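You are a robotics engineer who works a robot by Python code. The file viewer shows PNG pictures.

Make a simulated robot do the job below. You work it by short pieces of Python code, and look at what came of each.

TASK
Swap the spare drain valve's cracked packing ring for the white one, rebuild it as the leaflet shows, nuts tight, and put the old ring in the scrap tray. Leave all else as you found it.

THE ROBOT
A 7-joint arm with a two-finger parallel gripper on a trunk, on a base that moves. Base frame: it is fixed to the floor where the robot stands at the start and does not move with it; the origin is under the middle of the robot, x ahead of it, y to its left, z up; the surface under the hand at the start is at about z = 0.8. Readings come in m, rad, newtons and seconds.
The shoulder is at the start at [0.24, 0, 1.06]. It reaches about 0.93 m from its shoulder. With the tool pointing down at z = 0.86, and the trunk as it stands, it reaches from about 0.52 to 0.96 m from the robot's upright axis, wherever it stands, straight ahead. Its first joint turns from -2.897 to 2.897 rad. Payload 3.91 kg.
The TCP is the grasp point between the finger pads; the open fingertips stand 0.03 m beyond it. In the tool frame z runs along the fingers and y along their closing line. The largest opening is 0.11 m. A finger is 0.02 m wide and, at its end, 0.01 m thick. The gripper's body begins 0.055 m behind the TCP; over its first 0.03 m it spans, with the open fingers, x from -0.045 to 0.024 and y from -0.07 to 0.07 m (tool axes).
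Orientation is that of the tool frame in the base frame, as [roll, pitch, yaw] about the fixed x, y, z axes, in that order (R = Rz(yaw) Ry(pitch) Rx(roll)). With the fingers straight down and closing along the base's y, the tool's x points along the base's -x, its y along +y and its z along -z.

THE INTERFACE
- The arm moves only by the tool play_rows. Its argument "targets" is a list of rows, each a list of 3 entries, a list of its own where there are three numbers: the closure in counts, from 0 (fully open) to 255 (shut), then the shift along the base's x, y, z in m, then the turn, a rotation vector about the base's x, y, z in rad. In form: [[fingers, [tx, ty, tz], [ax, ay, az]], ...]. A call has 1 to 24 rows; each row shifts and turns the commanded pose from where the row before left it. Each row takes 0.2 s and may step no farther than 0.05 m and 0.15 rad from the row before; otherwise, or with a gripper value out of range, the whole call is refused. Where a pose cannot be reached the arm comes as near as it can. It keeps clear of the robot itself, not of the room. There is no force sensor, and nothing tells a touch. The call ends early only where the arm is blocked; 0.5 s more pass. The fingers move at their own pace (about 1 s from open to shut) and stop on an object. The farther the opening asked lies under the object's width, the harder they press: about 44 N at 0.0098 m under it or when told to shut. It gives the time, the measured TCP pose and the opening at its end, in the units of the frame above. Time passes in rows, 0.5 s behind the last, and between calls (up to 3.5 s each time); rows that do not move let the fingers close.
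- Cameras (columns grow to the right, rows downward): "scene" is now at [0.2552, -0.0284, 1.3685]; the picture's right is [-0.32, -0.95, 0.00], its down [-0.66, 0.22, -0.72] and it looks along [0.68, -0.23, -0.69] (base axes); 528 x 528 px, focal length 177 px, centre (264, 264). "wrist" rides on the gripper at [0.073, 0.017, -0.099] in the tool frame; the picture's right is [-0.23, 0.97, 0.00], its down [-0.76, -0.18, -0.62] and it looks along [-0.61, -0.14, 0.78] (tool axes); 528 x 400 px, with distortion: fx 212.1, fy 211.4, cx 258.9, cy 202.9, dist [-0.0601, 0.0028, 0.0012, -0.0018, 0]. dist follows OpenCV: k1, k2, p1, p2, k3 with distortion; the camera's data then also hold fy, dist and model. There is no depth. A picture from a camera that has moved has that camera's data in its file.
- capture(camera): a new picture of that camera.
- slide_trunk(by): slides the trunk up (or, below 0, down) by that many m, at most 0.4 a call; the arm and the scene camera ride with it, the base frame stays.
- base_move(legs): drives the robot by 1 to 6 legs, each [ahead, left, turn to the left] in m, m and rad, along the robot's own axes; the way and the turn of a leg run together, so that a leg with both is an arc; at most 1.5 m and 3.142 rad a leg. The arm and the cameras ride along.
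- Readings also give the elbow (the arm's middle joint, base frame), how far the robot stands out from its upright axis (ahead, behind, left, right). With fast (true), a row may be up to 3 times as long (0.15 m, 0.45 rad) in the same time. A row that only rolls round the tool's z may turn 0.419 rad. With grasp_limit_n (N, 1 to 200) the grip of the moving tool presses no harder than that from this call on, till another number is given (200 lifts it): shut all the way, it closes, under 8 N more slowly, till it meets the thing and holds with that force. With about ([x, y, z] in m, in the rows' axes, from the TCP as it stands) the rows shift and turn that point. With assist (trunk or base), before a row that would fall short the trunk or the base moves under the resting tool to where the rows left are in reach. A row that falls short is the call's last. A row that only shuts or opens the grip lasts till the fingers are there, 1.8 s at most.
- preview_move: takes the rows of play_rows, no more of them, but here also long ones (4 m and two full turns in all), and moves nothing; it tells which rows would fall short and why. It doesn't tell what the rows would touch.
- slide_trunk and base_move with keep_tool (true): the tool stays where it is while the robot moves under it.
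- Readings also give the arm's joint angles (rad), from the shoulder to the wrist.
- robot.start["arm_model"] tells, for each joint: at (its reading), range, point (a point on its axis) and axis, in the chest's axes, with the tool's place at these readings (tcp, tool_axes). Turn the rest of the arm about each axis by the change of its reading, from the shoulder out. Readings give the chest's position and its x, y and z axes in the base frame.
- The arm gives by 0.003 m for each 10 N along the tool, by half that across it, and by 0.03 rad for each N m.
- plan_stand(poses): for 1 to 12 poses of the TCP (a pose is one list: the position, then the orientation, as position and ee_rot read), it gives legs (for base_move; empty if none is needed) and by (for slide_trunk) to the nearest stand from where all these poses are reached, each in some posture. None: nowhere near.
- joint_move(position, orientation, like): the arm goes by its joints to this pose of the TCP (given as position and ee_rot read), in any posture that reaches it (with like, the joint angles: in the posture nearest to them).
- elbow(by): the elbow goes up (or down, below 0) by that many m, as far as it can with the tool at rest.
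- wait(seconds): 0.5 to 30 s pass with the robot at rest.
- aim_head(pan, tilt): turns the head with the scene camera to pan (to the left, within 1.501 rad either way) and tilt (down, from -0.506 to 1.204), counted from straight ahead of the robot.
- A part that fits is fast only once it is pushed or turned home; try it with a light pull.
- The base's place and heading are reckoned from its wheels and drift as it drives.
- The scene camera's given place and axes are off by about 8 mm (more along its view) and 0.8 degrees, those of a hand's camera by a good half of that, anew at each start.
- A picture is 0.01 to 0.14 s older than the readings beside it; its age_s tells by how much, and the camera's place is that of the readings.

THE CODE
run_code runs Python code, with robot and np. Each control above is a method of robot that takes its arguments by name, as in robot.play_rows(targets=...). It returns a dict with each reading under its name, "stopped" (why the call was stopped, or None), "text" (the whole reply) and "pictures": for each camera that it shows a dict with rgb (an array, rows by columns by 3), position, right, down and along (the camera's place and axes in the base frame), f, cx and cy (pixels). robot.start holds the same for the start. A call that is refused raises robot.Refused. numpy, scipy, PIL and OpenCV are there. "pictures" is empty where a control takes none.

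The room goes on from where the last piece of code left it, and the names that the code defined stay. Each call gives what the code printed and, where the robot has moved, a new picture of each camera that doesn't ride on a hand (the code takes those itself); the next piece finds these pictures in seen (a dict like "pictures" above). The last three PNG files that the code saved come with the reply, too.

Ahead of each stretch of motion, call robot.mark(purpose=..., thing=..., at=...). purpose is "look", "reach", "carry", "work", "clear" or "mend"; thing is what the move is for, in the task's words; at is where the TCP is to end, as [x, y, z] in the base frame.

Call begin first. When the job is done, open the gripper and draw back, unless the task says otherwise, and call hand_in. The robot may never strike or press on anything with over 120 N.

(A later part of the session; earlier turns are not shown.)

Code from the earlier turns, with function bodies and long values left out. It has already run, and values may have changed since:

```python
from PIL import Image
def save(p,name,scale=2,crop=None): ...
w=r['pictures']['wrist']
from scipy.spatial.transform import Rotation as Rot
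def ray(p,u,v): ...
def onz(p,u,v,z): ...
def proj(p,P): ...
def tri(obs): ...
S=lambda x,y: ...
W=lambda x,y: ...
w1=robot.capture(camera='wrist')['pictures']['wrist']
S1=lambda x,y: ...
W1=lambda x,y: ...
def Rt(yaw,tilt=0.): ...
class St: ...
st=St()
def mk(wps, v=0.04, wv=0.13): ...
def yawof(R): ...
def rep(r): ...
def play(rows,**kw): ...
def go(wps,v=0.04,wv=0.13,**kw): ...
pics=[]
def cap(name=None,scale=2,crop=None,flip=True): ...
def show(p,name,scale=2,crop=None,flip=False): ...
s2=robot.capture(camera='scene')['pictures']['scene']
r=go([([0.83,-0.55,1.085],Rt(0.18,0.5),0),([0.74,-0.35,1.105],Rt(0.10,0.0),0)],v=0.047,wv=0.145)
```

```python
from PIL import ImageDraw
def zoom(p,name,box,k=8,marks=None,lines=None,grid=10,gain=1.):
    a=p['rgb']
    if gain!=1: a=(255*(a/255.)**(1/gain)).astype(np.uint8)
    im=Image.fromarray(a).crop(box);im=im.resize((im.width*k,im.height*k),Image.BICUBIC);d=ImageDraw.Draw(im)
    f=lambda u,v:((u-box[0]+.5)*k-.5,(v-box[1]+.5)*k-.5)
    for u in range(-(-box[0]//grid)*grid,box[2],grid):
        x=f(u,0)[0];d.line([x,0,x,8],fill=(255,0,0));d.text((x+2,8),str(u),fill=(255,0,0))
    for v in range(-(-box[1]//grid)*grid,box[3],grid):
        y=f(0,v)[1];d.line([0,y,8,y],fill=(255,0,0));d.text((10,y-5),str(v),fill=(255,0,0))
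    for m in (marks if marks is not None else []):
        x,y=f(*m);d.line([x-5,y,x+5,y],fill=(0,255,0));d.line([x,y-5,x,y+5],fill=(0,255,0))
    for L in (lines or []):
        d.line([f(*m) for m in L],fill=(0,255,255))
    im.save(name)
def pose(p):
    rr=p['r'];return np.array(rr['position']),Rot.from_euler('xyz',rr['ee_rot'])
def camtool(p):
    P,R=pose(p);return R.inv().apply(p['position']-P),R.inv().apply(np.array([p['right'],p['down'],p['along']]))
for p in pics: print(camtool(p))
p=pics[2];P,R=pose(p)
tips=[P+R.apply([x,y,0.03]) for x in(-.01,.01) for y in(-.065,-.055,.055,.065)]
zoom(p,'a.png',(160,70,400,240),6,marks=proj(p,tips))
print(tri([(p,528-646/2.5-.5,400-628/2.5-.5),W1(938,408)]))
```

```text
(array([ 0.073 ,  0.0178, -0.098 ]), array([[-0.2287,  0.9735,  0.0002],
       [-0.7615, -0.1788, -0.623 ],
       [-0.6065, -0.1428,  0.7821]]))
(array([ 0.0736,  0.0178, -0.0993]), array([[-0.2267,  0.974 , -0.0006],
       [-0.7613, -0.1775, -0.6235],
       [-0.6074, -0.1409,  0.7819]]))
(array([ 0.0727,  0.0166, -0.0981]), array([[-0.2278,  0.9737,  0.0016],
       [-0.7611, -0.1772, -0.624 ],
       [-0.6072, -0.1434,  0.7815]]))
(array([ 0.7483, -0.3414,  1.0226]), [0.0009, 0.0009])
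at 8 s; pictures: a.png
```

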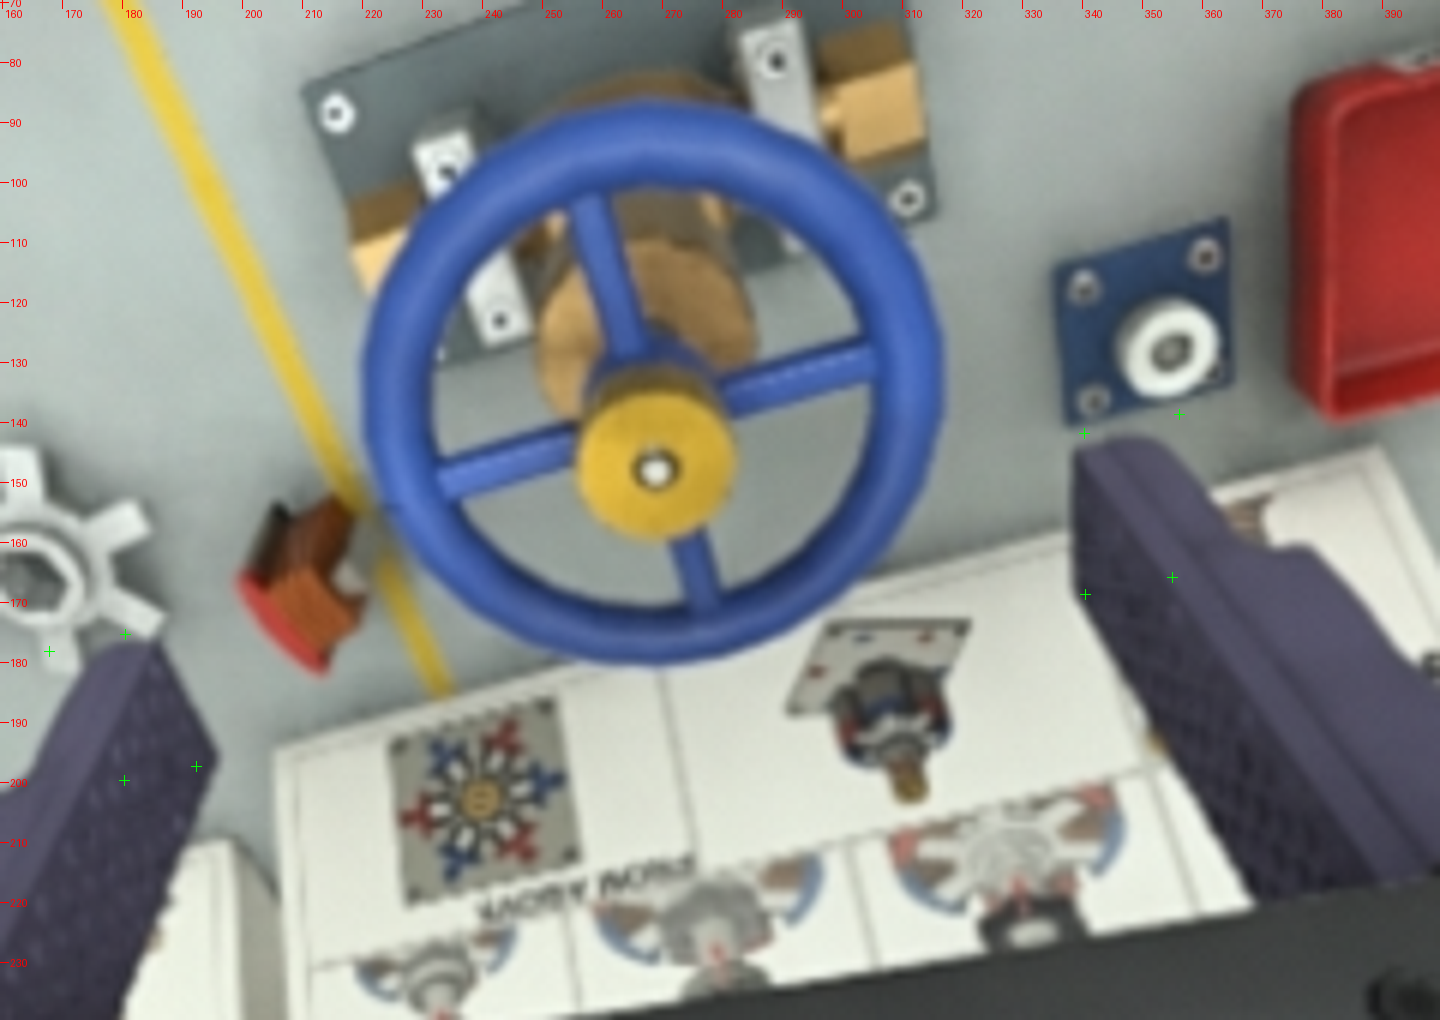

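```python
G=lambda wd:int(round(255*(1-wd/0.11)))
r=go([([0.748,-0.341,1.068],Rt(-0.93),G(0.05))],wv=0.148)
p=cap('a.png',2.5,flip=False)
```

```text
t 10.2 pos [ 0.7493 -0.3396  1.069 ] err mm [1.3 1.4 1. ] rot err [0.001 0.002 0.001] yaw -0.929 grip 0.0506 q [-0.524, 1.834, 1.206, 1.822, 1.211, 1.845, 2.857] stop None
pic 3
at 10 s; pictures: scene, a.png
```

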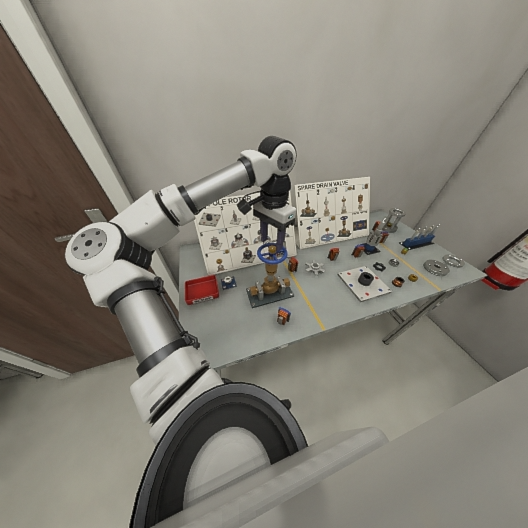

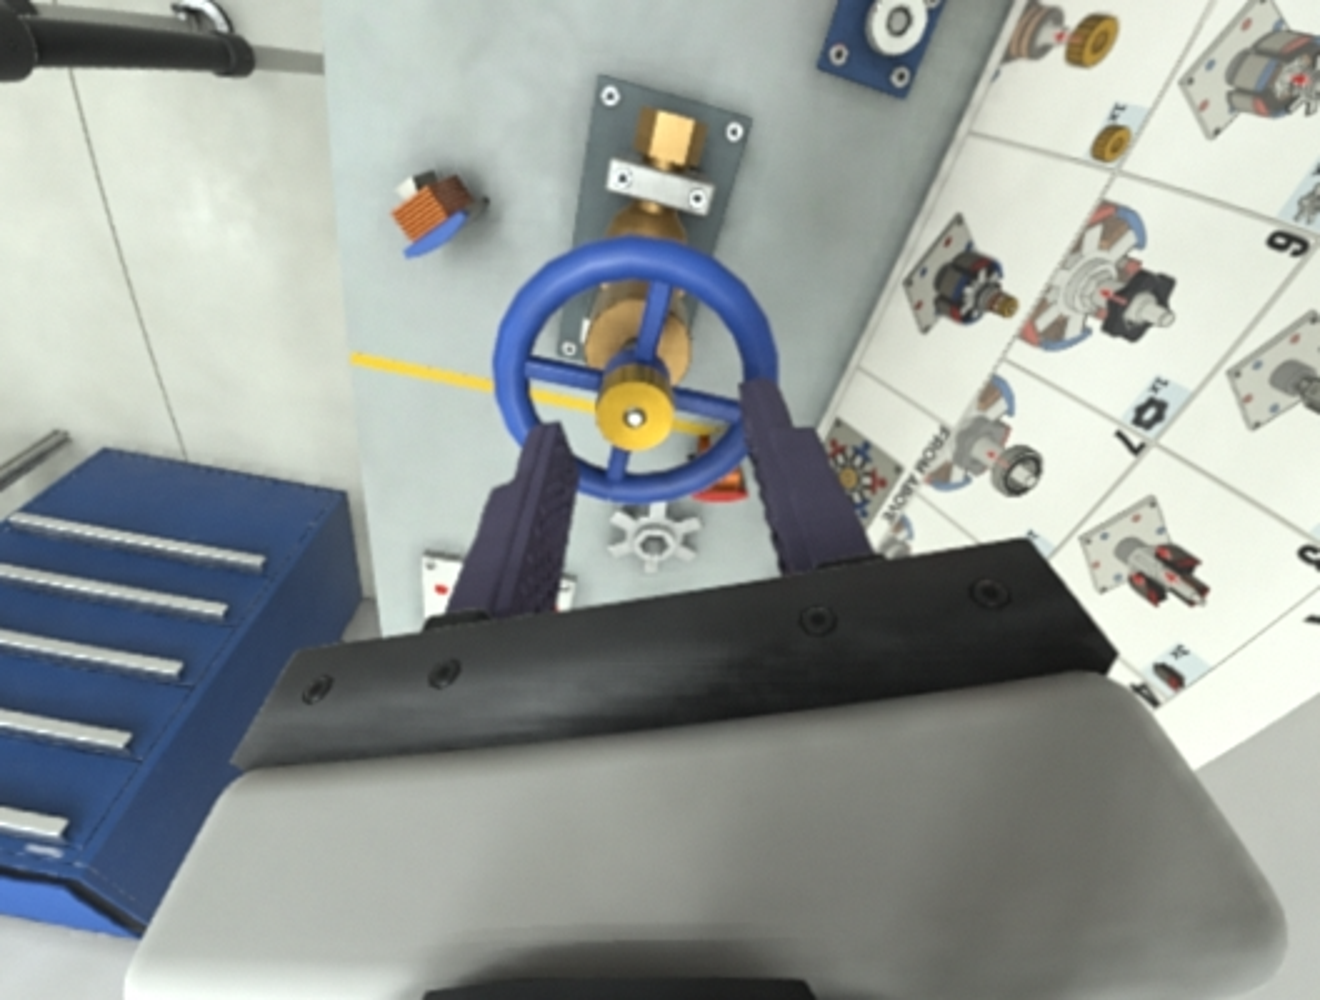

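```python
w1['r']={'position':[0.6724,-0.5727,1.096],'ee_rot':[-3.141,0.0,-2.961]}
zoom(pics[3],'a.png',(160,0,400,240),5)
zoom(pics[2],'b.png',(0,0,460,240),3,grid=20)
zoom(w1,'c.png',(60,20,528,260),3,grid=20)
```

```text
at 10 s; pictures: a.png, b.png, c.png
```

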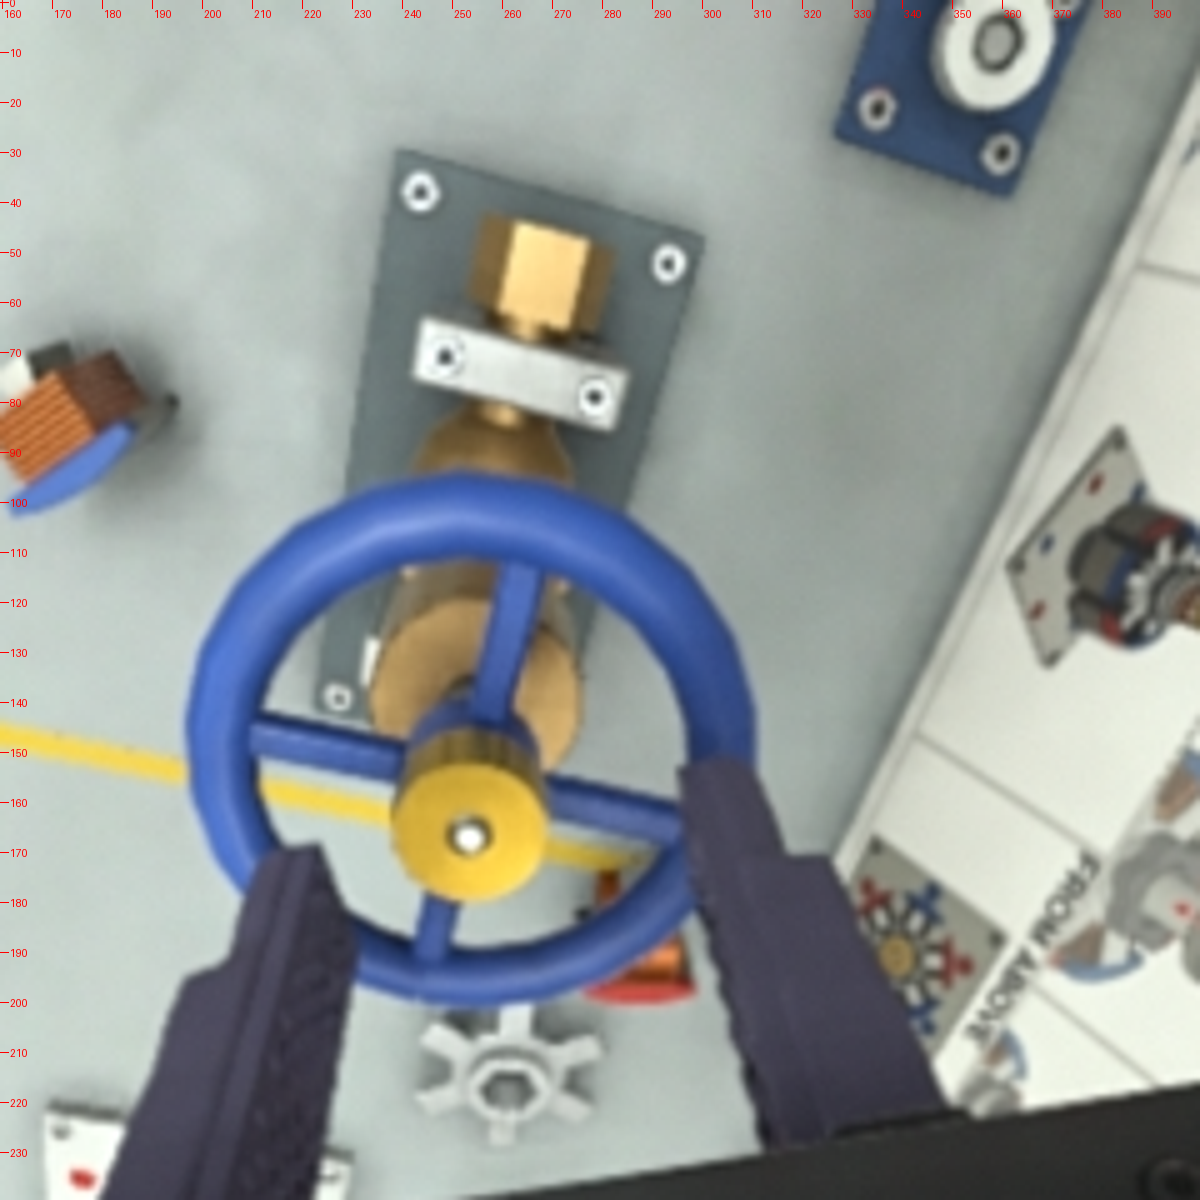

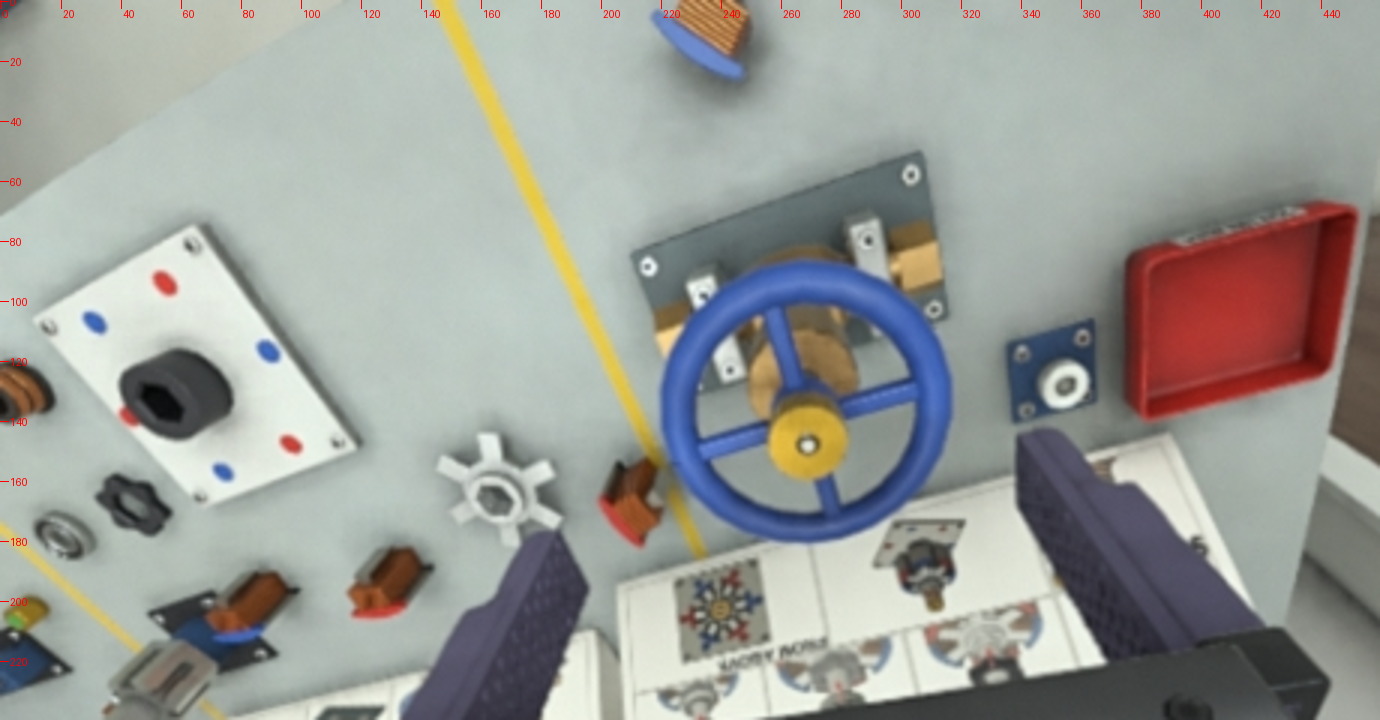

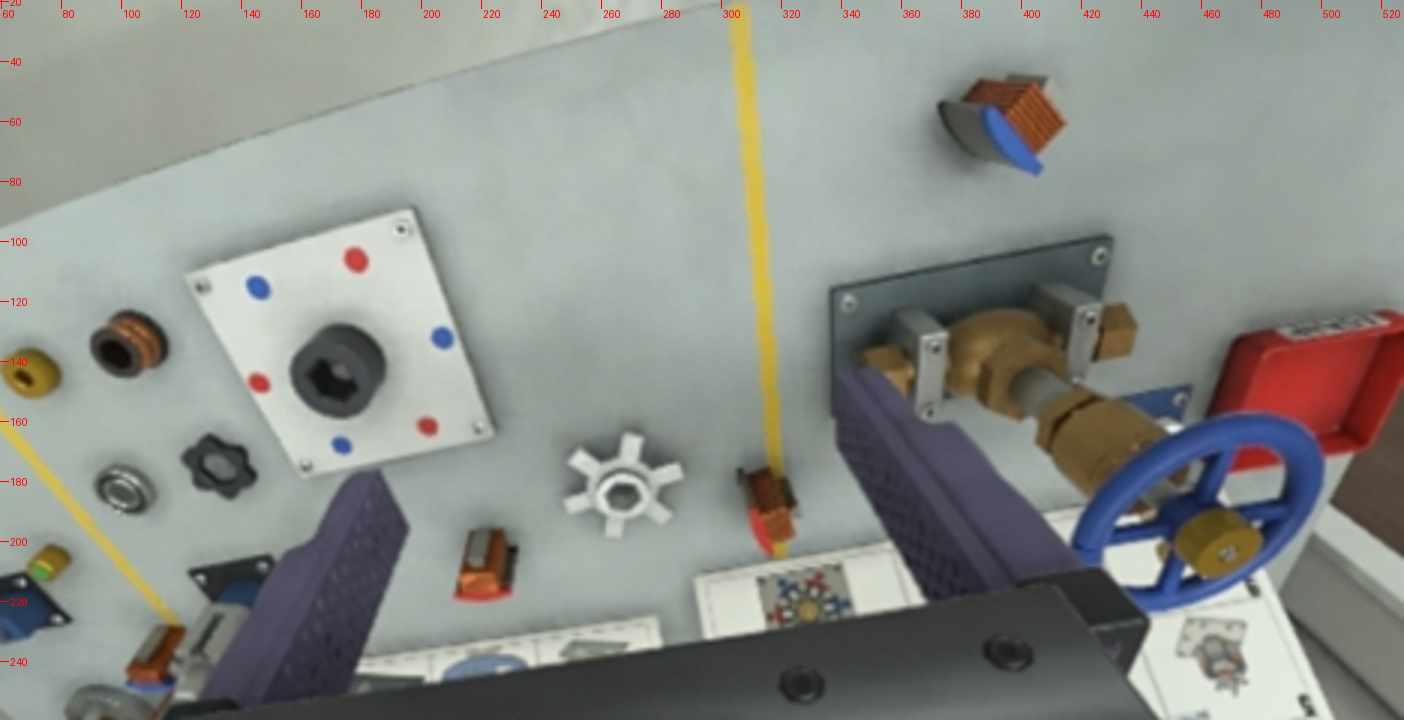

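```python
from scipy.optimize import least_squares
TA=Rot.from_matrix(np.array(robot.start['arm_model']['tool_axes']).T)
def Rcam(p): return Rot.from_matrix(np.array([p['right'],p['down'],p['along']]).T)
Rct=TA.inv()*Rcam(w); tct=np.array([0.073,0.017,-0.0986])
def tool(p):
    R=Rcam(p)*Rct.inv(); return np.array(p['position'])-R.apply(tct),R
for p in [w1]+pics:
    P,R=tool(p);print(P,R.as_euler('xyz'),p['r']['position'],p['r']['ee_rot'])
V={'w1':w1,2:pics[2],3:pics[3],0:pics[0],1:pics[1]}
def Z(box,k): return lambda x,y:(box[0]+(x+.5)/k-.5,box[1]+(y+.5)/k-.5)
a=Z((160,0),5);b=Z((0,0),3);c=Z((60,20),3);b6=Z((160,70),6)
OBS={
'pFL':{3:a(420,191),2:b(911,174),'w1':c(1100,256)},
'pBL':{3:a(668,263),2:b6(907,198)},
'pFR':{3:a(338,697),2:b6(336,112),'w1':c(849,302)},
'cFL':{3:a(445,356),2:b6(776,60),'w1':c(1089,318)},
'cBR':{2:b6(500,320),'w1':c(930,412)},
'cFR':{2:b6(447,172),'w1':c(934,346)},
'sFR':{3:a(877,107),2:b6(1084,287)},
'sBR':{3:a(1001,153),2:b6(1093,400)},
'sFL':{2:b6(1205,255),'w1':c(1180,399)},
'nut':{3:a(469,833),2:b6(656,468),'w1':c(1230,553)},
'ring':{3:a(997,42),2:b6(1172,350)},
'gear':{3:a(507,1088),2:b(496,498),'w1':c(621,494)},
'r1':{2:b(165,283),'w1':c(356,259)},
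'b1':{2:b(95,322),'w1':c(258,287)},
'b2':{2:b(268,351),'w1':c(442,337)},
'r2':{2:b(290,444),'w1':c(427,426),3:a(82,1179)},
'b3':{2:b(223,471),'w1':c(341,445)},
'lc':{2:b6(481,800),3:a(896,956),'w1':c(808,609),0:(527-242/2.5+.3,399-882/2.5+.3)},
'lBR':{2:b6(273,750),'w1':c(694,577),0:(527-402/2.5+.3,399-944/2.5+.3)},
'vBL':{2:b6(232,838),'w1':c(659,616),0:(527-483/2.5+.3,399-869/2.5+.3)},
}
cal=np.zeros(6)
def cc(p,cal_=None,dp=None):
    c_=cal if cal_ is None else cal_
    P,R=tool(p)
    if dp is not None: P=P+dp[:3];R=Rot.from_rotvec(dp[3:])*R
    M=(R*Rot.from_rotvec(c_[3:])*Rct).as_matrix()
    q=dict(p);q['position']=P+R.apply(tct+c_[:3]);q['right'],q['down'],q['along']=M.T
    return q
def BA(OBS,V,sp=0.0002,sr=0.0004,extra=None,verbose=True):
    names=list(OBS);vs=list(V)
    X0=np.array([tri([(V[k],*uv) for k,uv in OBS[n].items()])[0] for n in names])
    def res(x):
        c_=x[:6];D=x[6:6+6*len(vs)].reshape(-1,6);X=x[6+6*len(vs):].reshape(-1,3)
        C={k:cc(V[k],c_,D[i]) for i,k in enumerate(vs)}
        o=[c_[:3]/0.004,c_[3:]/0.008,(D[:,:3]/sp).ravel(),(D[:,3:]/sr).ravel()]
        for n,P in zip(names,X):
            for k,uv in OBS[n].items(): o.append((proj(C[k],P)[0]-uv)/0.3)
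        if extra: o.append(extra(c_,C,dict(zip(names,X))))
        return np.concatenate(o)
    sol=least_squares(res,np.r_[np.zeros(6+6*len(vs)),X0.ravel()],loss='soft_l1',x_scale=0.001)
    x=sol.x;cov=np.linalg.inv(sol.jac.T@sol.jac);sd=np.sqrt(np.diag(cov))
    X=dict(zip(names,x[6+6*len(vs):].reshape(-1,3)));SD=sd[6+6*len(vs):].reshape(-1,3)
    D=x[6:6+6*len(vs)].reshape(-1,6);C={k:cc(V[k],x[:6],D[i]) for i,k in enumerate(vs)}
    print('cal',x[:6],'sd',sd[:6],'cost',sol.cost)
    if verbose:
        for i,n in enumerate(names): print(n,X[n],SD[i],[round(float(np.linalg.norm(proj(C[k],X[n])[0]-uv)),2) for k,uv in OBS[n].items()])
    return x[:6],X
cal,X=BA(OBS,V)
```

```text
[ 0.6732 -0.5725  1.0966] [-3.1407  0.0011 -2.9604] [0.6724, -0.5727, 1.096] [-3.141, 0.0, -2.961]
[ 0.8603 -0.6895  1.0401] [-3.1397  0.719  -2.9606] [0.86, -0.6903, 1.0404] [-3.139, 0.718, -2.959]
[ 0.9307 -0.6992  1.03  ] [-3.1395  1.0768 -2.9559] [0.9317, -0.6999, 1.03] [-3.141, 1.075, -2.958]
[ 0.7421 -0.3499  1.1063] [-3.1391  0.0019 -3.0402] [0.7415, -0.3493, 1.1066] [-3.141, 0.0, -3.04]
[ 0.7502 -0.3403  1.069 ] [-3.1394 -0.0029  2.2111] [0.7493, -0.3396, 1.069] [-3.141, -0.002, 2.213]
cal [ 0.0042 -0.0003 -0.0075  0.0007 -0.005   0.0047] sd [0.0008 0.0007 0.0013 0.0017 0.0025 0.0017] cost 185.18696263854636
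pFL [ 0.6966 -0.274   0.8125] [0.0007 0.0006 0.0019] [0.09, 0.15, 0.27]
pBL [ 0.768  -0.2617  0.8097] [0.0008 0.0007 0.0041] [0.03, 0.04]
pFR [ 0.7223 -0.4237  0.8127] [0.0006 0.0005 0.0017] [0.1, 0.16, 0.34]
cFL [ 0.7179 -0.304   0.8614] [0.0006 0.0005 0.0017] [0.09, 0.09, 0.26]
cBR [ 0.7718 -0.3821  0.8638] [0.0007 0.0006 0.0017] [0.06, 0.06]
cFR [ 0.7327 -0.3889  0.8612] [0.0008 0.0006 0.0018] [0.38, 0.46]
sFR [ 0.8043 -0.2036  0.8009] [0.0013 0.0013 0.0051] [0.12, 0.17]
sBR [ 0.8422 -0.1975  0.802 ] [0.0018 0.0015 0.0053] [0.05, 0.07]
sFL [ 0.7961 -0.1685  0.8072] [0.0011 0.0013 0.0024] [0.07, 0.08]
nut [ 0.7448 -0.3428  1.0318] [0.0004 0.0005 0.0014] [0.05, 0.11, 0.13]
ring [ 0.8187 -0.1827  0.8257] [0.0016 0.0017 0.0055] [0.19, 0.34]
gear [ 0.851  -0.5667  0.8192] [0.0009 0.0008 0.0019] [0.27, 0.2, 0.19]
r1 [ 0.682  -0.7162  0.8118] [0.0009 0.0011 0.0022] [0.09, 0.08]
b1 [ 0.6934 -0.7806  0.8113] [0.0009 0.0014 0.0023] [0.0, 0.0]
b2 [ 0.7316 -0.6748  0.8122] [0.0009 0.001  0.0021] [0.01, 0.01]
r2 [ 0.7921 -0.6972  0.8126] [0.0011 0.0011 0.0022] [0.15, 0.26, 44.78]
b3 [ 0.8039 -0.7617  0.8114] [0.0012 0.0014 0.0023] [0.13, 0.13]
lc [ 0.9507 -0.4228  0.8459] [0.0007 0.0006 0.0016] [0.02, 0.28, 0.45, 0.56]
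lBR [ 0.9446 -0.5089  0.8061] [0.0011 0.0006 0.0016] [0.37, 0.48, 0.34]
vBL [ 0.9889 -0.5396  0.8068] [0.0012 0.0007 0.0016] [0.34, 0.78, 0.12]
at 10 s; pictures: none, as the robot has not moved
```

```python
OBS['r1'][3]=OBS['r2'].pop(3)
FO=[((1,-0.05505),(186.0,176.8)),((-1,-0.05505),(195.8,195.8)),((1,0.05505),(338.3,144.5)),((-1,0.05505),(338.6,167.3)),((1,-0.0253),(223,168.5)),((1,0.0253),(295.2,153))]
def tproj(c_,Pt):
    M=(Rot.from_rotvec(c_[3:])*Rct).as_matrix()
    q=dict(w);q['position']=tct+c_[:3];q['right'],q['down'],q['along']=M.T
    return proj(q,Pt)
def fex(c_,C=None,X=None,hw=0.009):
    return np.concatenate([(tproj(c_,[sx*hw,y,0.03])[0]-uv)/0.7 for (sx,y),uv in FO])
cal,X=BA(OBS,V,verbose=False);print(X['nut'],fex(cal)*.7)
cal,X=BA(OBS,V,extra=fex);print(fex(cal)*.7)
```

```text
cal [ 0.0041 -0.0003 -0.0077  0.0009 -0.0045  0.0047] sd [0.0007 0.0007 0.0013 0.0016 0.0021 0.0017] cost 15.110109354649634
[ 0.7449 -0.3428  1.0319] [ 0.9455 -1.2585  0.8569 -1.567  -1.4564 -0.9802 -1.3624 -1.0887  1.4373 -1.2427 -1.5635 -0.5538]
cal [ 0.004  -0.0006 -0.0057  0.0006 -0.005   0.0036] sd [0.0004 0.0004 0.0005 0.0014 0.0017 0.0015] cost 19.395266234205046
pFL [ 0.6966 -0.2743  0.811 ] [0.0005 0.0005 0.0013] [0.09, 0.12, 0.25]
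pBL [ 0.7679 -0.2619  0.8084] [0.0008 0.0006 0.0037] [0.04, 0.05]
pFR [ 0.7225 -0.4238  0.8111] [0.0005 0.0005 0.0013] [0.09, 0.18, 0.36]
cFL [ 0.718  -0.3042  0.8598] [0.0005 0.0004 0.0011] [0.08, 0.11, 0.29]
cBR [ 0.772  -0.3821  0.8622] [0.0007 0.0005 0.0013] [0.07, 0.08]
cFR [ 0.7328 -0.389   0.8596] [0.0008 0.0005 0.0014] [0.4, 0.49]
sFR [ 0.8041 -0.2038  0.7997] [0.0012 0.0013 0.0047] [0.11, 0.16]
sBR [ 0.8419 -0.1977  0.8008] [0.0017 0.0014 0.005 ] [0.05, 0.07]
sFL [ 0.7959 -0.1686  0.8057] [0.001  0.0013 0.002 ] [0.06, 0.06]
nut [ 0.7448 -0.3429  1.0302] [0.0003 0.0003 0.0006] [0.07, 0.06, 0.11]
ring [ 0.8184 -0.183   0.8245] [0.0016 0.0016 0.0051] [0.19, 0.32]
gear [ 0.8513 -0.5666  0.8175] [0.0009 0.0008 0.0016] [0.3, 0.21, 0.18]
r1 [ 0.6823 -0.7162  0.8101] [0.0007 0.001  0.0015] [0.21, 0.03, 0.3]
b1 [ 0.694  -0.7808  0.8094] [0.0008 0.0013 0.0018] [0.03, 0.02]
b2 [ 0.7321 -0.6749  0.8104] [0.0008 0.0009 0.0016] [0.01, 0.01]
r2 [ 0.793  -0.6974  0.8108] [0.001  0.0011 0.0018] [0.04, 0.04]
b3 [ 0.8045 -0.7618  0.8096] [0.0011 0.0014 0.0019] [0.12, 0.12]
lc [ 0.9512 -0.4228  0.8438] [0.0006 0.0006 0.0011] [0.04, 0.32, 0.39, 1.22]
lBR [ 0.9455 -0.5088  0.8045] [0.0009 0.0006 0.0012] [0.1, 0.25, 0.15]
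vBL [ 0.9898 -0.5395  0.8053] [0.0012 0.0007 0.0013] [0.58, 0.83, 0.23]
[ 0.3334 -0.1266  0.3609 -0.323  -0.4042  0.039  -0.4155  0.0932  1.227  -0.1351 -0.9968  0.5   ]
at 10 s; pictures: none, as the robot has not moved
```

```python
AX=np.array([0.7448,-0.3429])
def circ(p,c,z,rad,n=60):
    t=np.linspace(0,2*np.pi,n);return proj(p,np.c_[c[0]+rad*np.cos(t),c[1]+rad*np.sin(t),np.full(n,z)])
def ov(p,name,box,k,cs,c=None,**kw):
    q=cc(p);zoom(p,name,box,k,lines=[circ(q,AX if c is None else c,z,rad) for z,rad in cs],**kw)
cs=[(1.0302,0.012),(1.0142,0.012),(1.004,0.012),(1.007,0.047),(0.98,0.0195),(0.94,0.0195)]
ov(w1,'a.png',(380,120,520,235),10,cs)
ov(pics[3],'b.png',(190,85,320,210),9,cs)
```

```text
at 10 s; pictures: a.png, b.png
```

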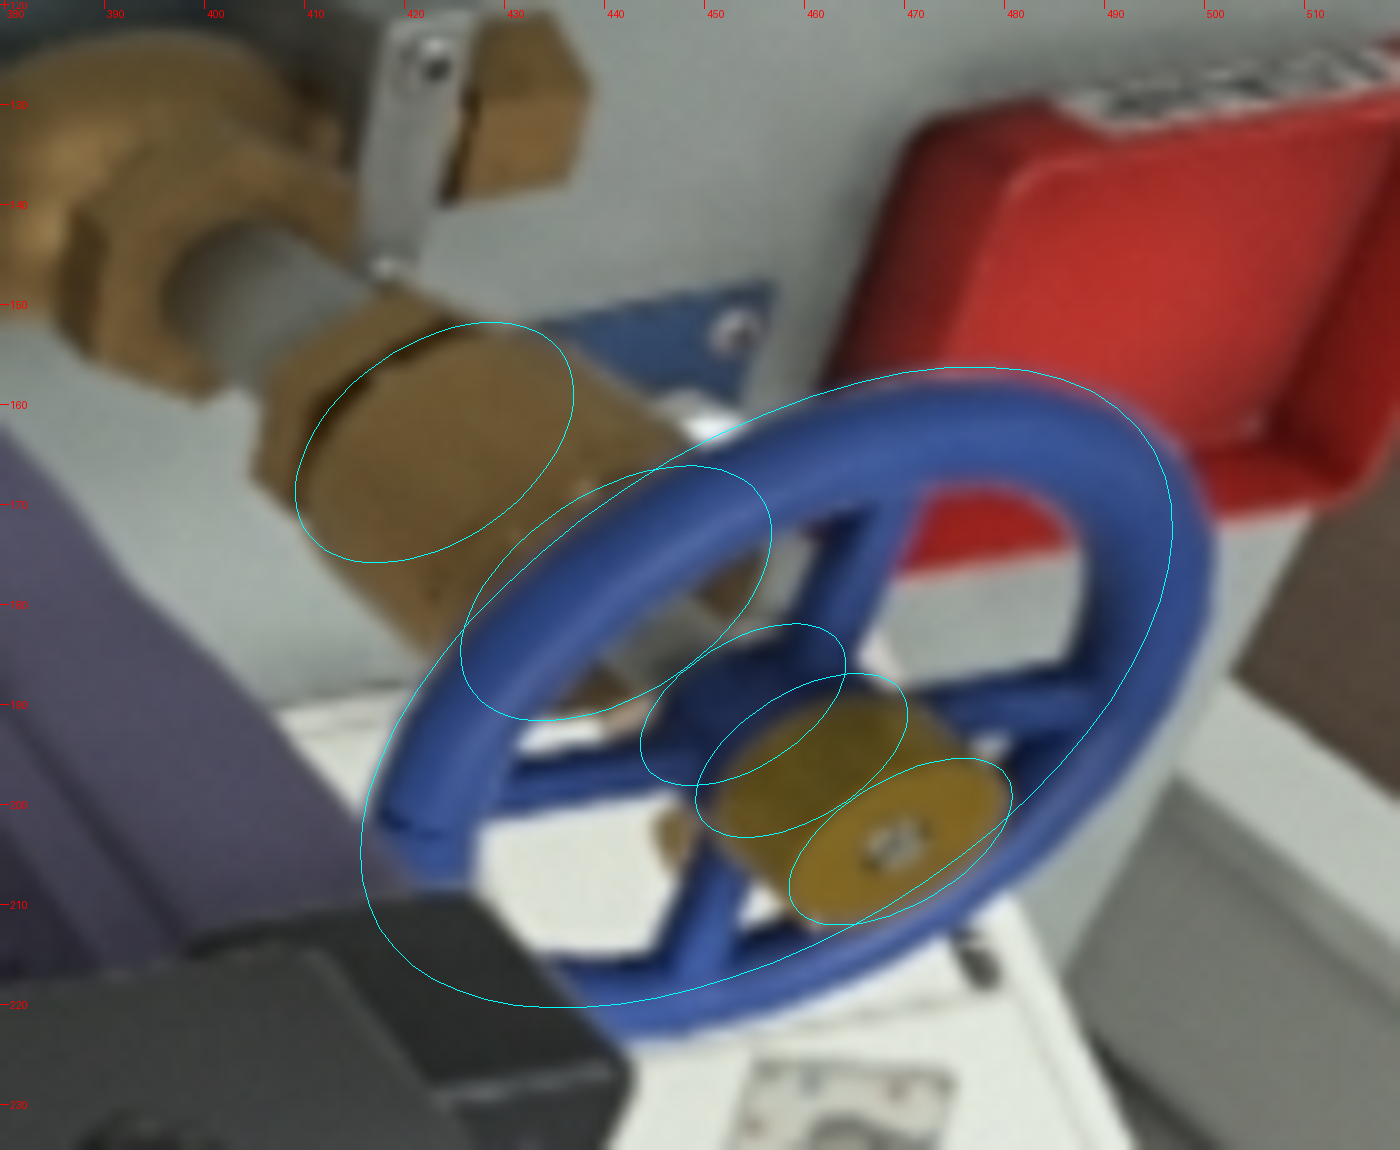

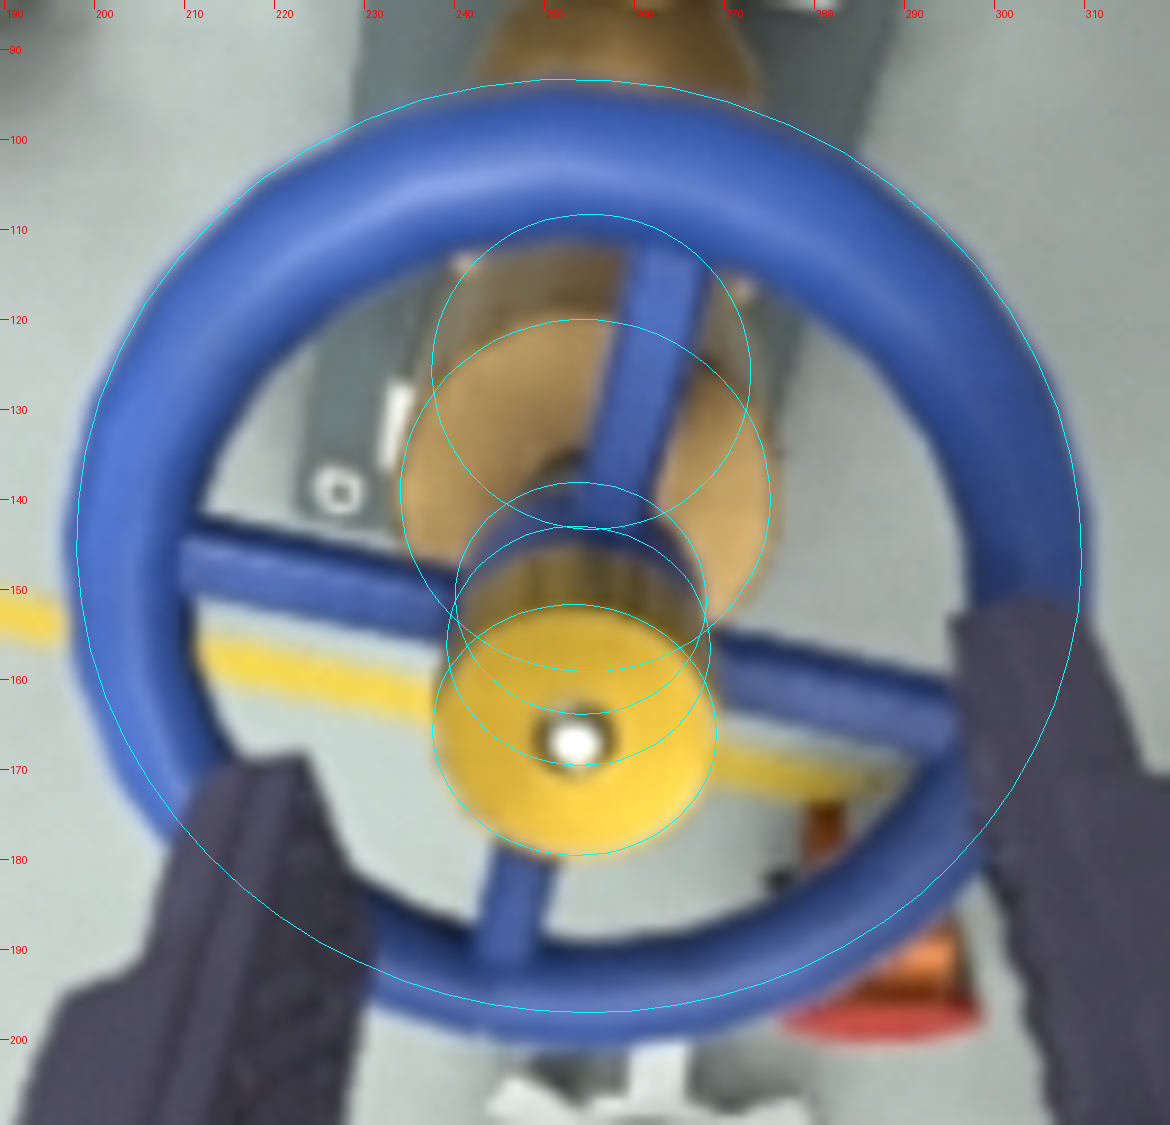

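```python
st.p=st.p+np.array([0.0008,0.0002,0.0006])
def now(name=None,box=(190,100,330,240),k=8,cs=None,c=None,**kw):
    p=cap();P,R=tool(p);st.P=P;st.Rm=R
    print('  true',P,'minus cmd mm',np.round((P-st.p)*1000,2),'rot',np.round((R*st.R.inv()).as_rotvec(),4),'yaw %.4f'%yawof(R))
    if name: ov(p,name,box,k,cs or [],c,**kw)
    return p
robot.mark(purpose='reach',thing='wheel nut',at=[0.7448,-0.3429,1.0495])
P,R=tool(pics[3]);off=st.p-P;print(off)
r=go([(np.r_[AX,1.0495]+off*[1,1,1],None,G(0.04))],v=0.012)
p=now('a.png',cs=[(1.031,0.012)])
```

```text
[-0.0014 -0.0005 -0.0004]
t 11.1 pos [ 0.743  -0.3437  1.0493] err mm [-0.4 -0.3  0.2] rot err [0.001 0.002 0.001] yaw -0.929 grip 0.0403 q [-0.531, 1.808, 1.229, 1.869, 1.232, 1.817, 2.831] stop None
pic 4
  true [ 0.7433 -0.3431  1.0488] minus cmd mm [-0.08  0.35 -0.26] rot [-0.0011  0.0022  0.0013] yaw -0.9287
at 11 s; pictures: scene, a.png
```

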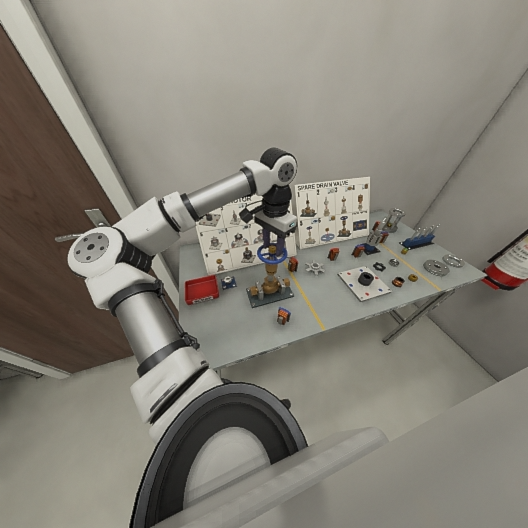

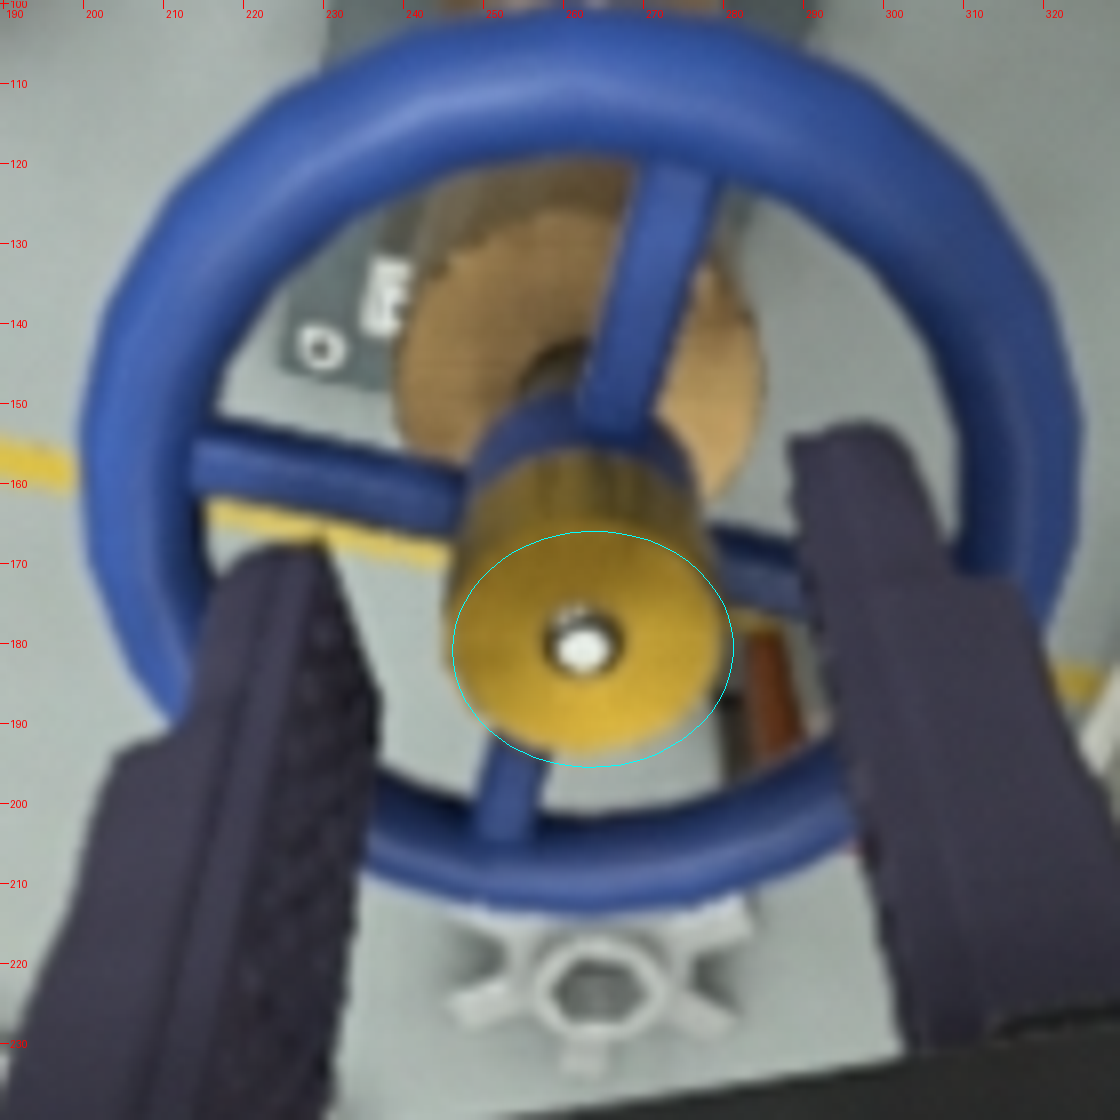

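```python
def intool(u,v,z):
    M=(Rot.from_rotvec(cal[3:])*Rct).as_matrix()
    q=dict(w);q['position']=tct+cal[:3];q['right'],q['down'],q['along']=M.T
    return onz(q,u,v,z)
t=intool(262.3,180,0.018);d=st.Rm.apply(t*[1,1,0]);print(t,d,st.P+d)
def roll(ang,dz=0.,g=None,step=0.4):
    n=max(1,int(np.ceil(abs(ang)/step-1e-9)));g=st.g if g is None else g
    return [[int(g),[0.,0.,dz/n],[0.,0.,ang/n]] for i in range(n)]
for rows in (roll(0.8),roll(0.8,0.0004)):
    try: print(robot.preview_move(targets=rows)['text'])
    except Exception as e: print('X',e)
go([(st.p+d*[1,1,0]+[0,0,0.0005],None,255),(None,None,255)])
p=now('a.png')
robot.mark(purpose='work',thing='wheel nut',at=[0.7448,-0.3429,1.0495])
play(roll(0.9,0.0002,step=0.15))
p=now('b.png')
```

```text
[0.0005 0.0007 0.018 ] [ 0.0003  0.0008 -0.    ] [ 0.7436 -0.3423  1.0488]
every row is in reach
every row is in reach
t 12.1 pos [ 0.7433 -0.3432  1.0493] err mm [-0.3 -0.6 -0.3] rot err [-0.002  0.002  0.001] yaw -0.929 grip 0.0236 q [-0.531, 1.808, 1.229, 1.866, 1.23, 1.817, 2.833] stop None
pic 5
  true [ 0.7443 -0.3419  1.0498] minus cmd mm [0.72 0.75 0.25] rot [-0.0031  0.003   0.0004] yaw -0.9296
t 13.7 pos [ 0.7433 -0.3429  1.0495] err mm [-0.3 -0.3 -0.3] rot err [-0.002  0.001 -0.001] yaw -0.031 grip 0.0236 q [-0.569, 1.922, 1.309, 1.869, 1.152, 1.702, 1.981] stop None
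pic 6
  true [ 0.7439 -0.3423  1.0495] minus cmd mm [ 0.22  0.35 -0.29] rot [-0.0024  0.0009 -0.0009] yaw -0.0309
at 14 s; pictures: scene, a.png, b.png
```

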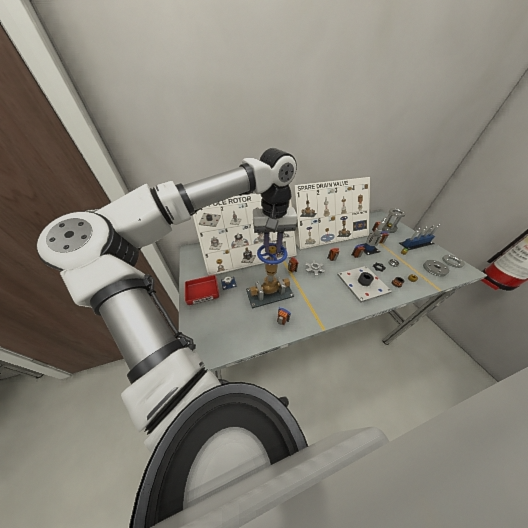

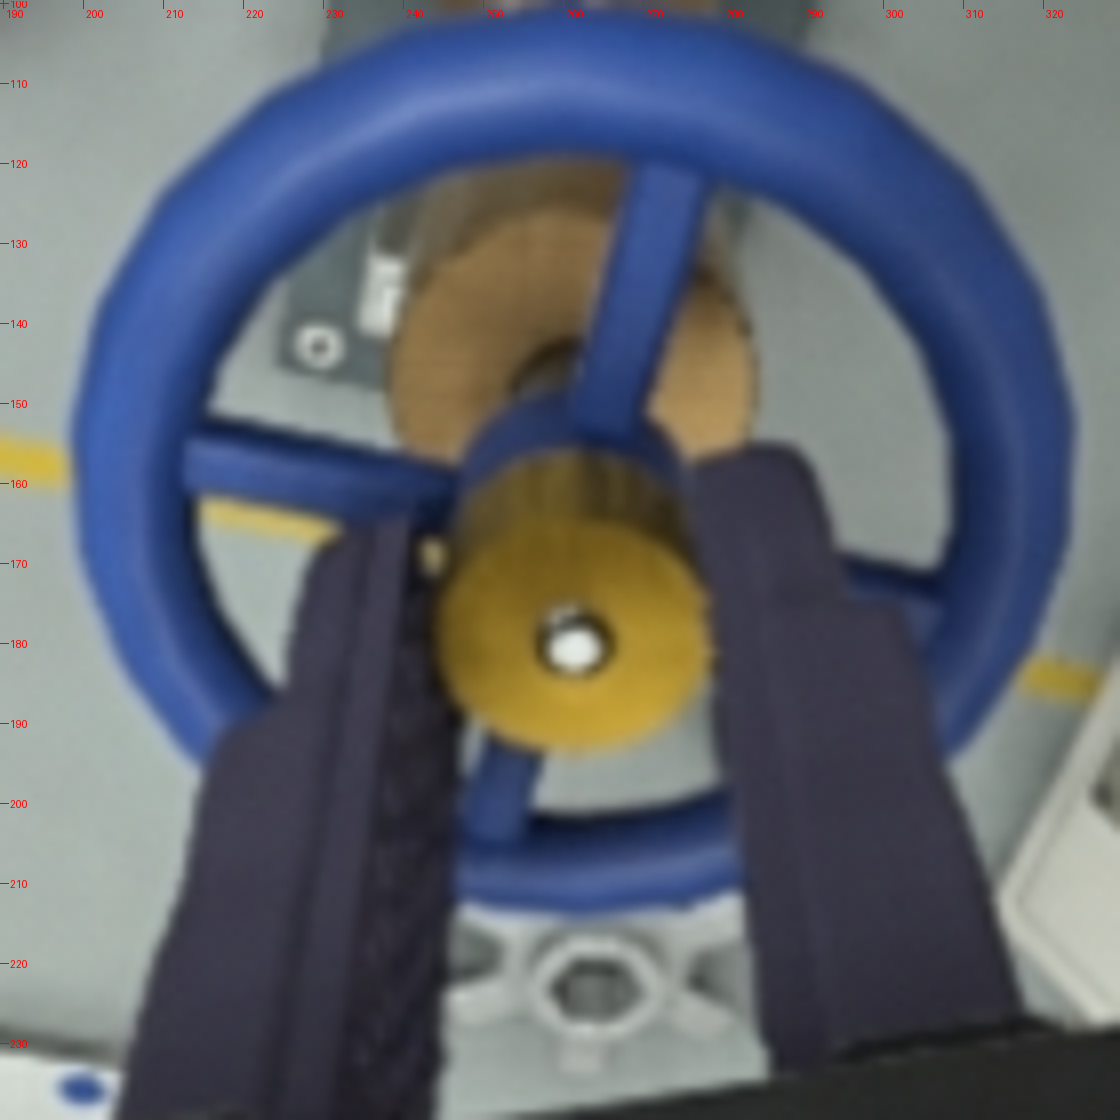

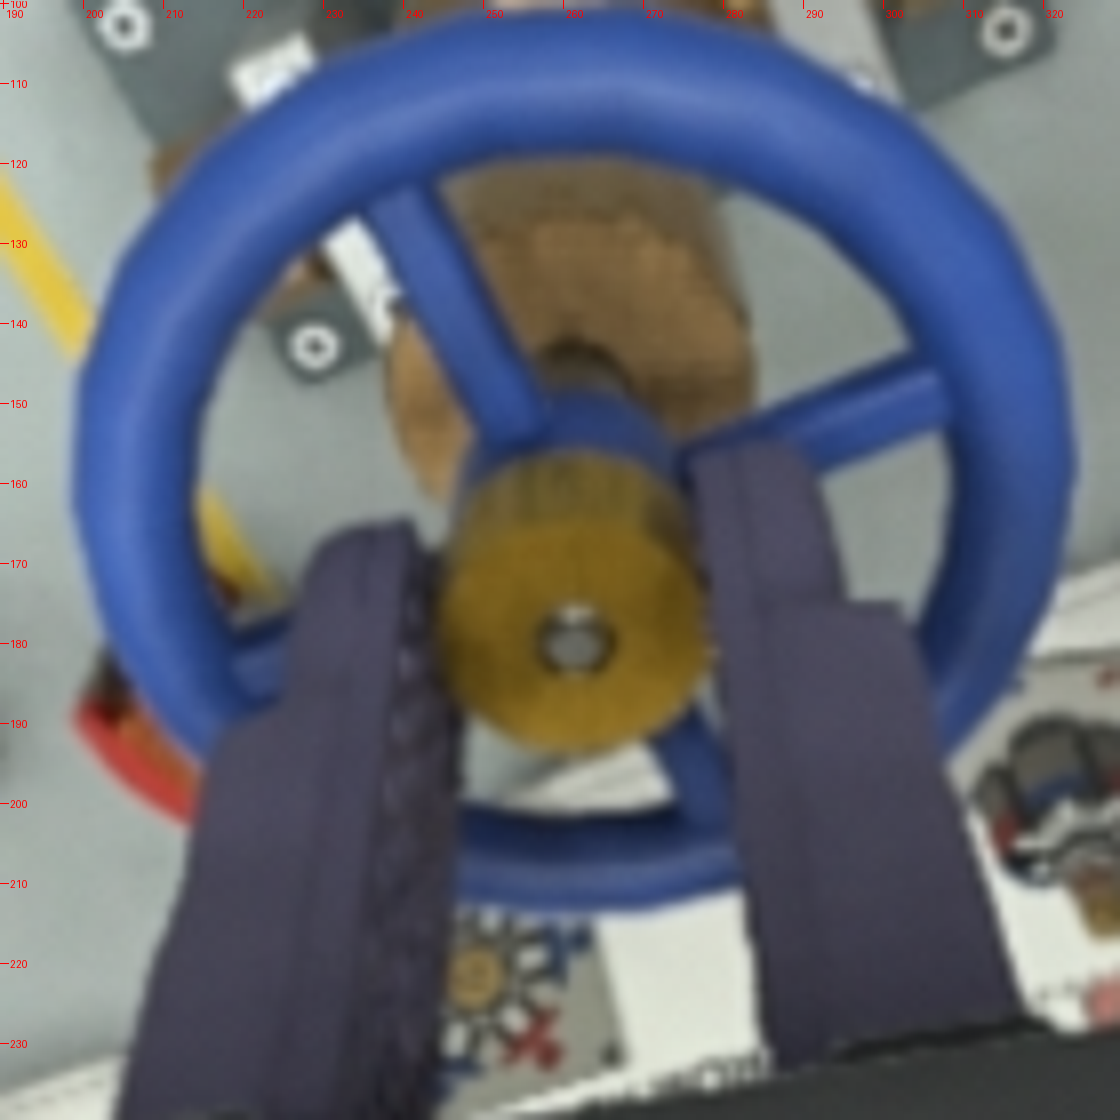

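```python
play(roll(2.4,0.0008));p=now('a.png')
play(roll(2.3,0.0008));p=now('b.png')
```

```text
t 15.2 pos [ 0.7431 -0.3433  1.0502] err mm [-0.5 -0.7 -0.4] rot err [-0.001 -0.002 -0.   ] yaw 2.370 grip 0.0236 q [-0.586, 1.984, 1.344, 1.871, 1.11, 1.648, -0.396] stop None
pic 7
  true [ 0.7444 -0.3435  1.0517] minus cmd mm [ 0.75 -0.89  1.13] rot [ 0.0009 -0.0014 -0.0003] yaw 2.3697
t 16.9 pos [ 0.7435 -0.3438  1.0505] err mm [-0.1 -1.2 -0.9] rot err [-0.001  0.005  0.003] yaw -1.611 grip 0.0236 q [-0.581, 1.972, 1.339, 1.868, 1.117, 1.66, -2.704] stop None
pic 8
  true [ 0.7448 -0.3421  1.0499] minus cmd mm [ 1.17  0.53 -1.43] rot [-0.0012  0.0026  0.0032] yaw -1.6100
at 17 s; pictures: scene, a.png, b.png
```

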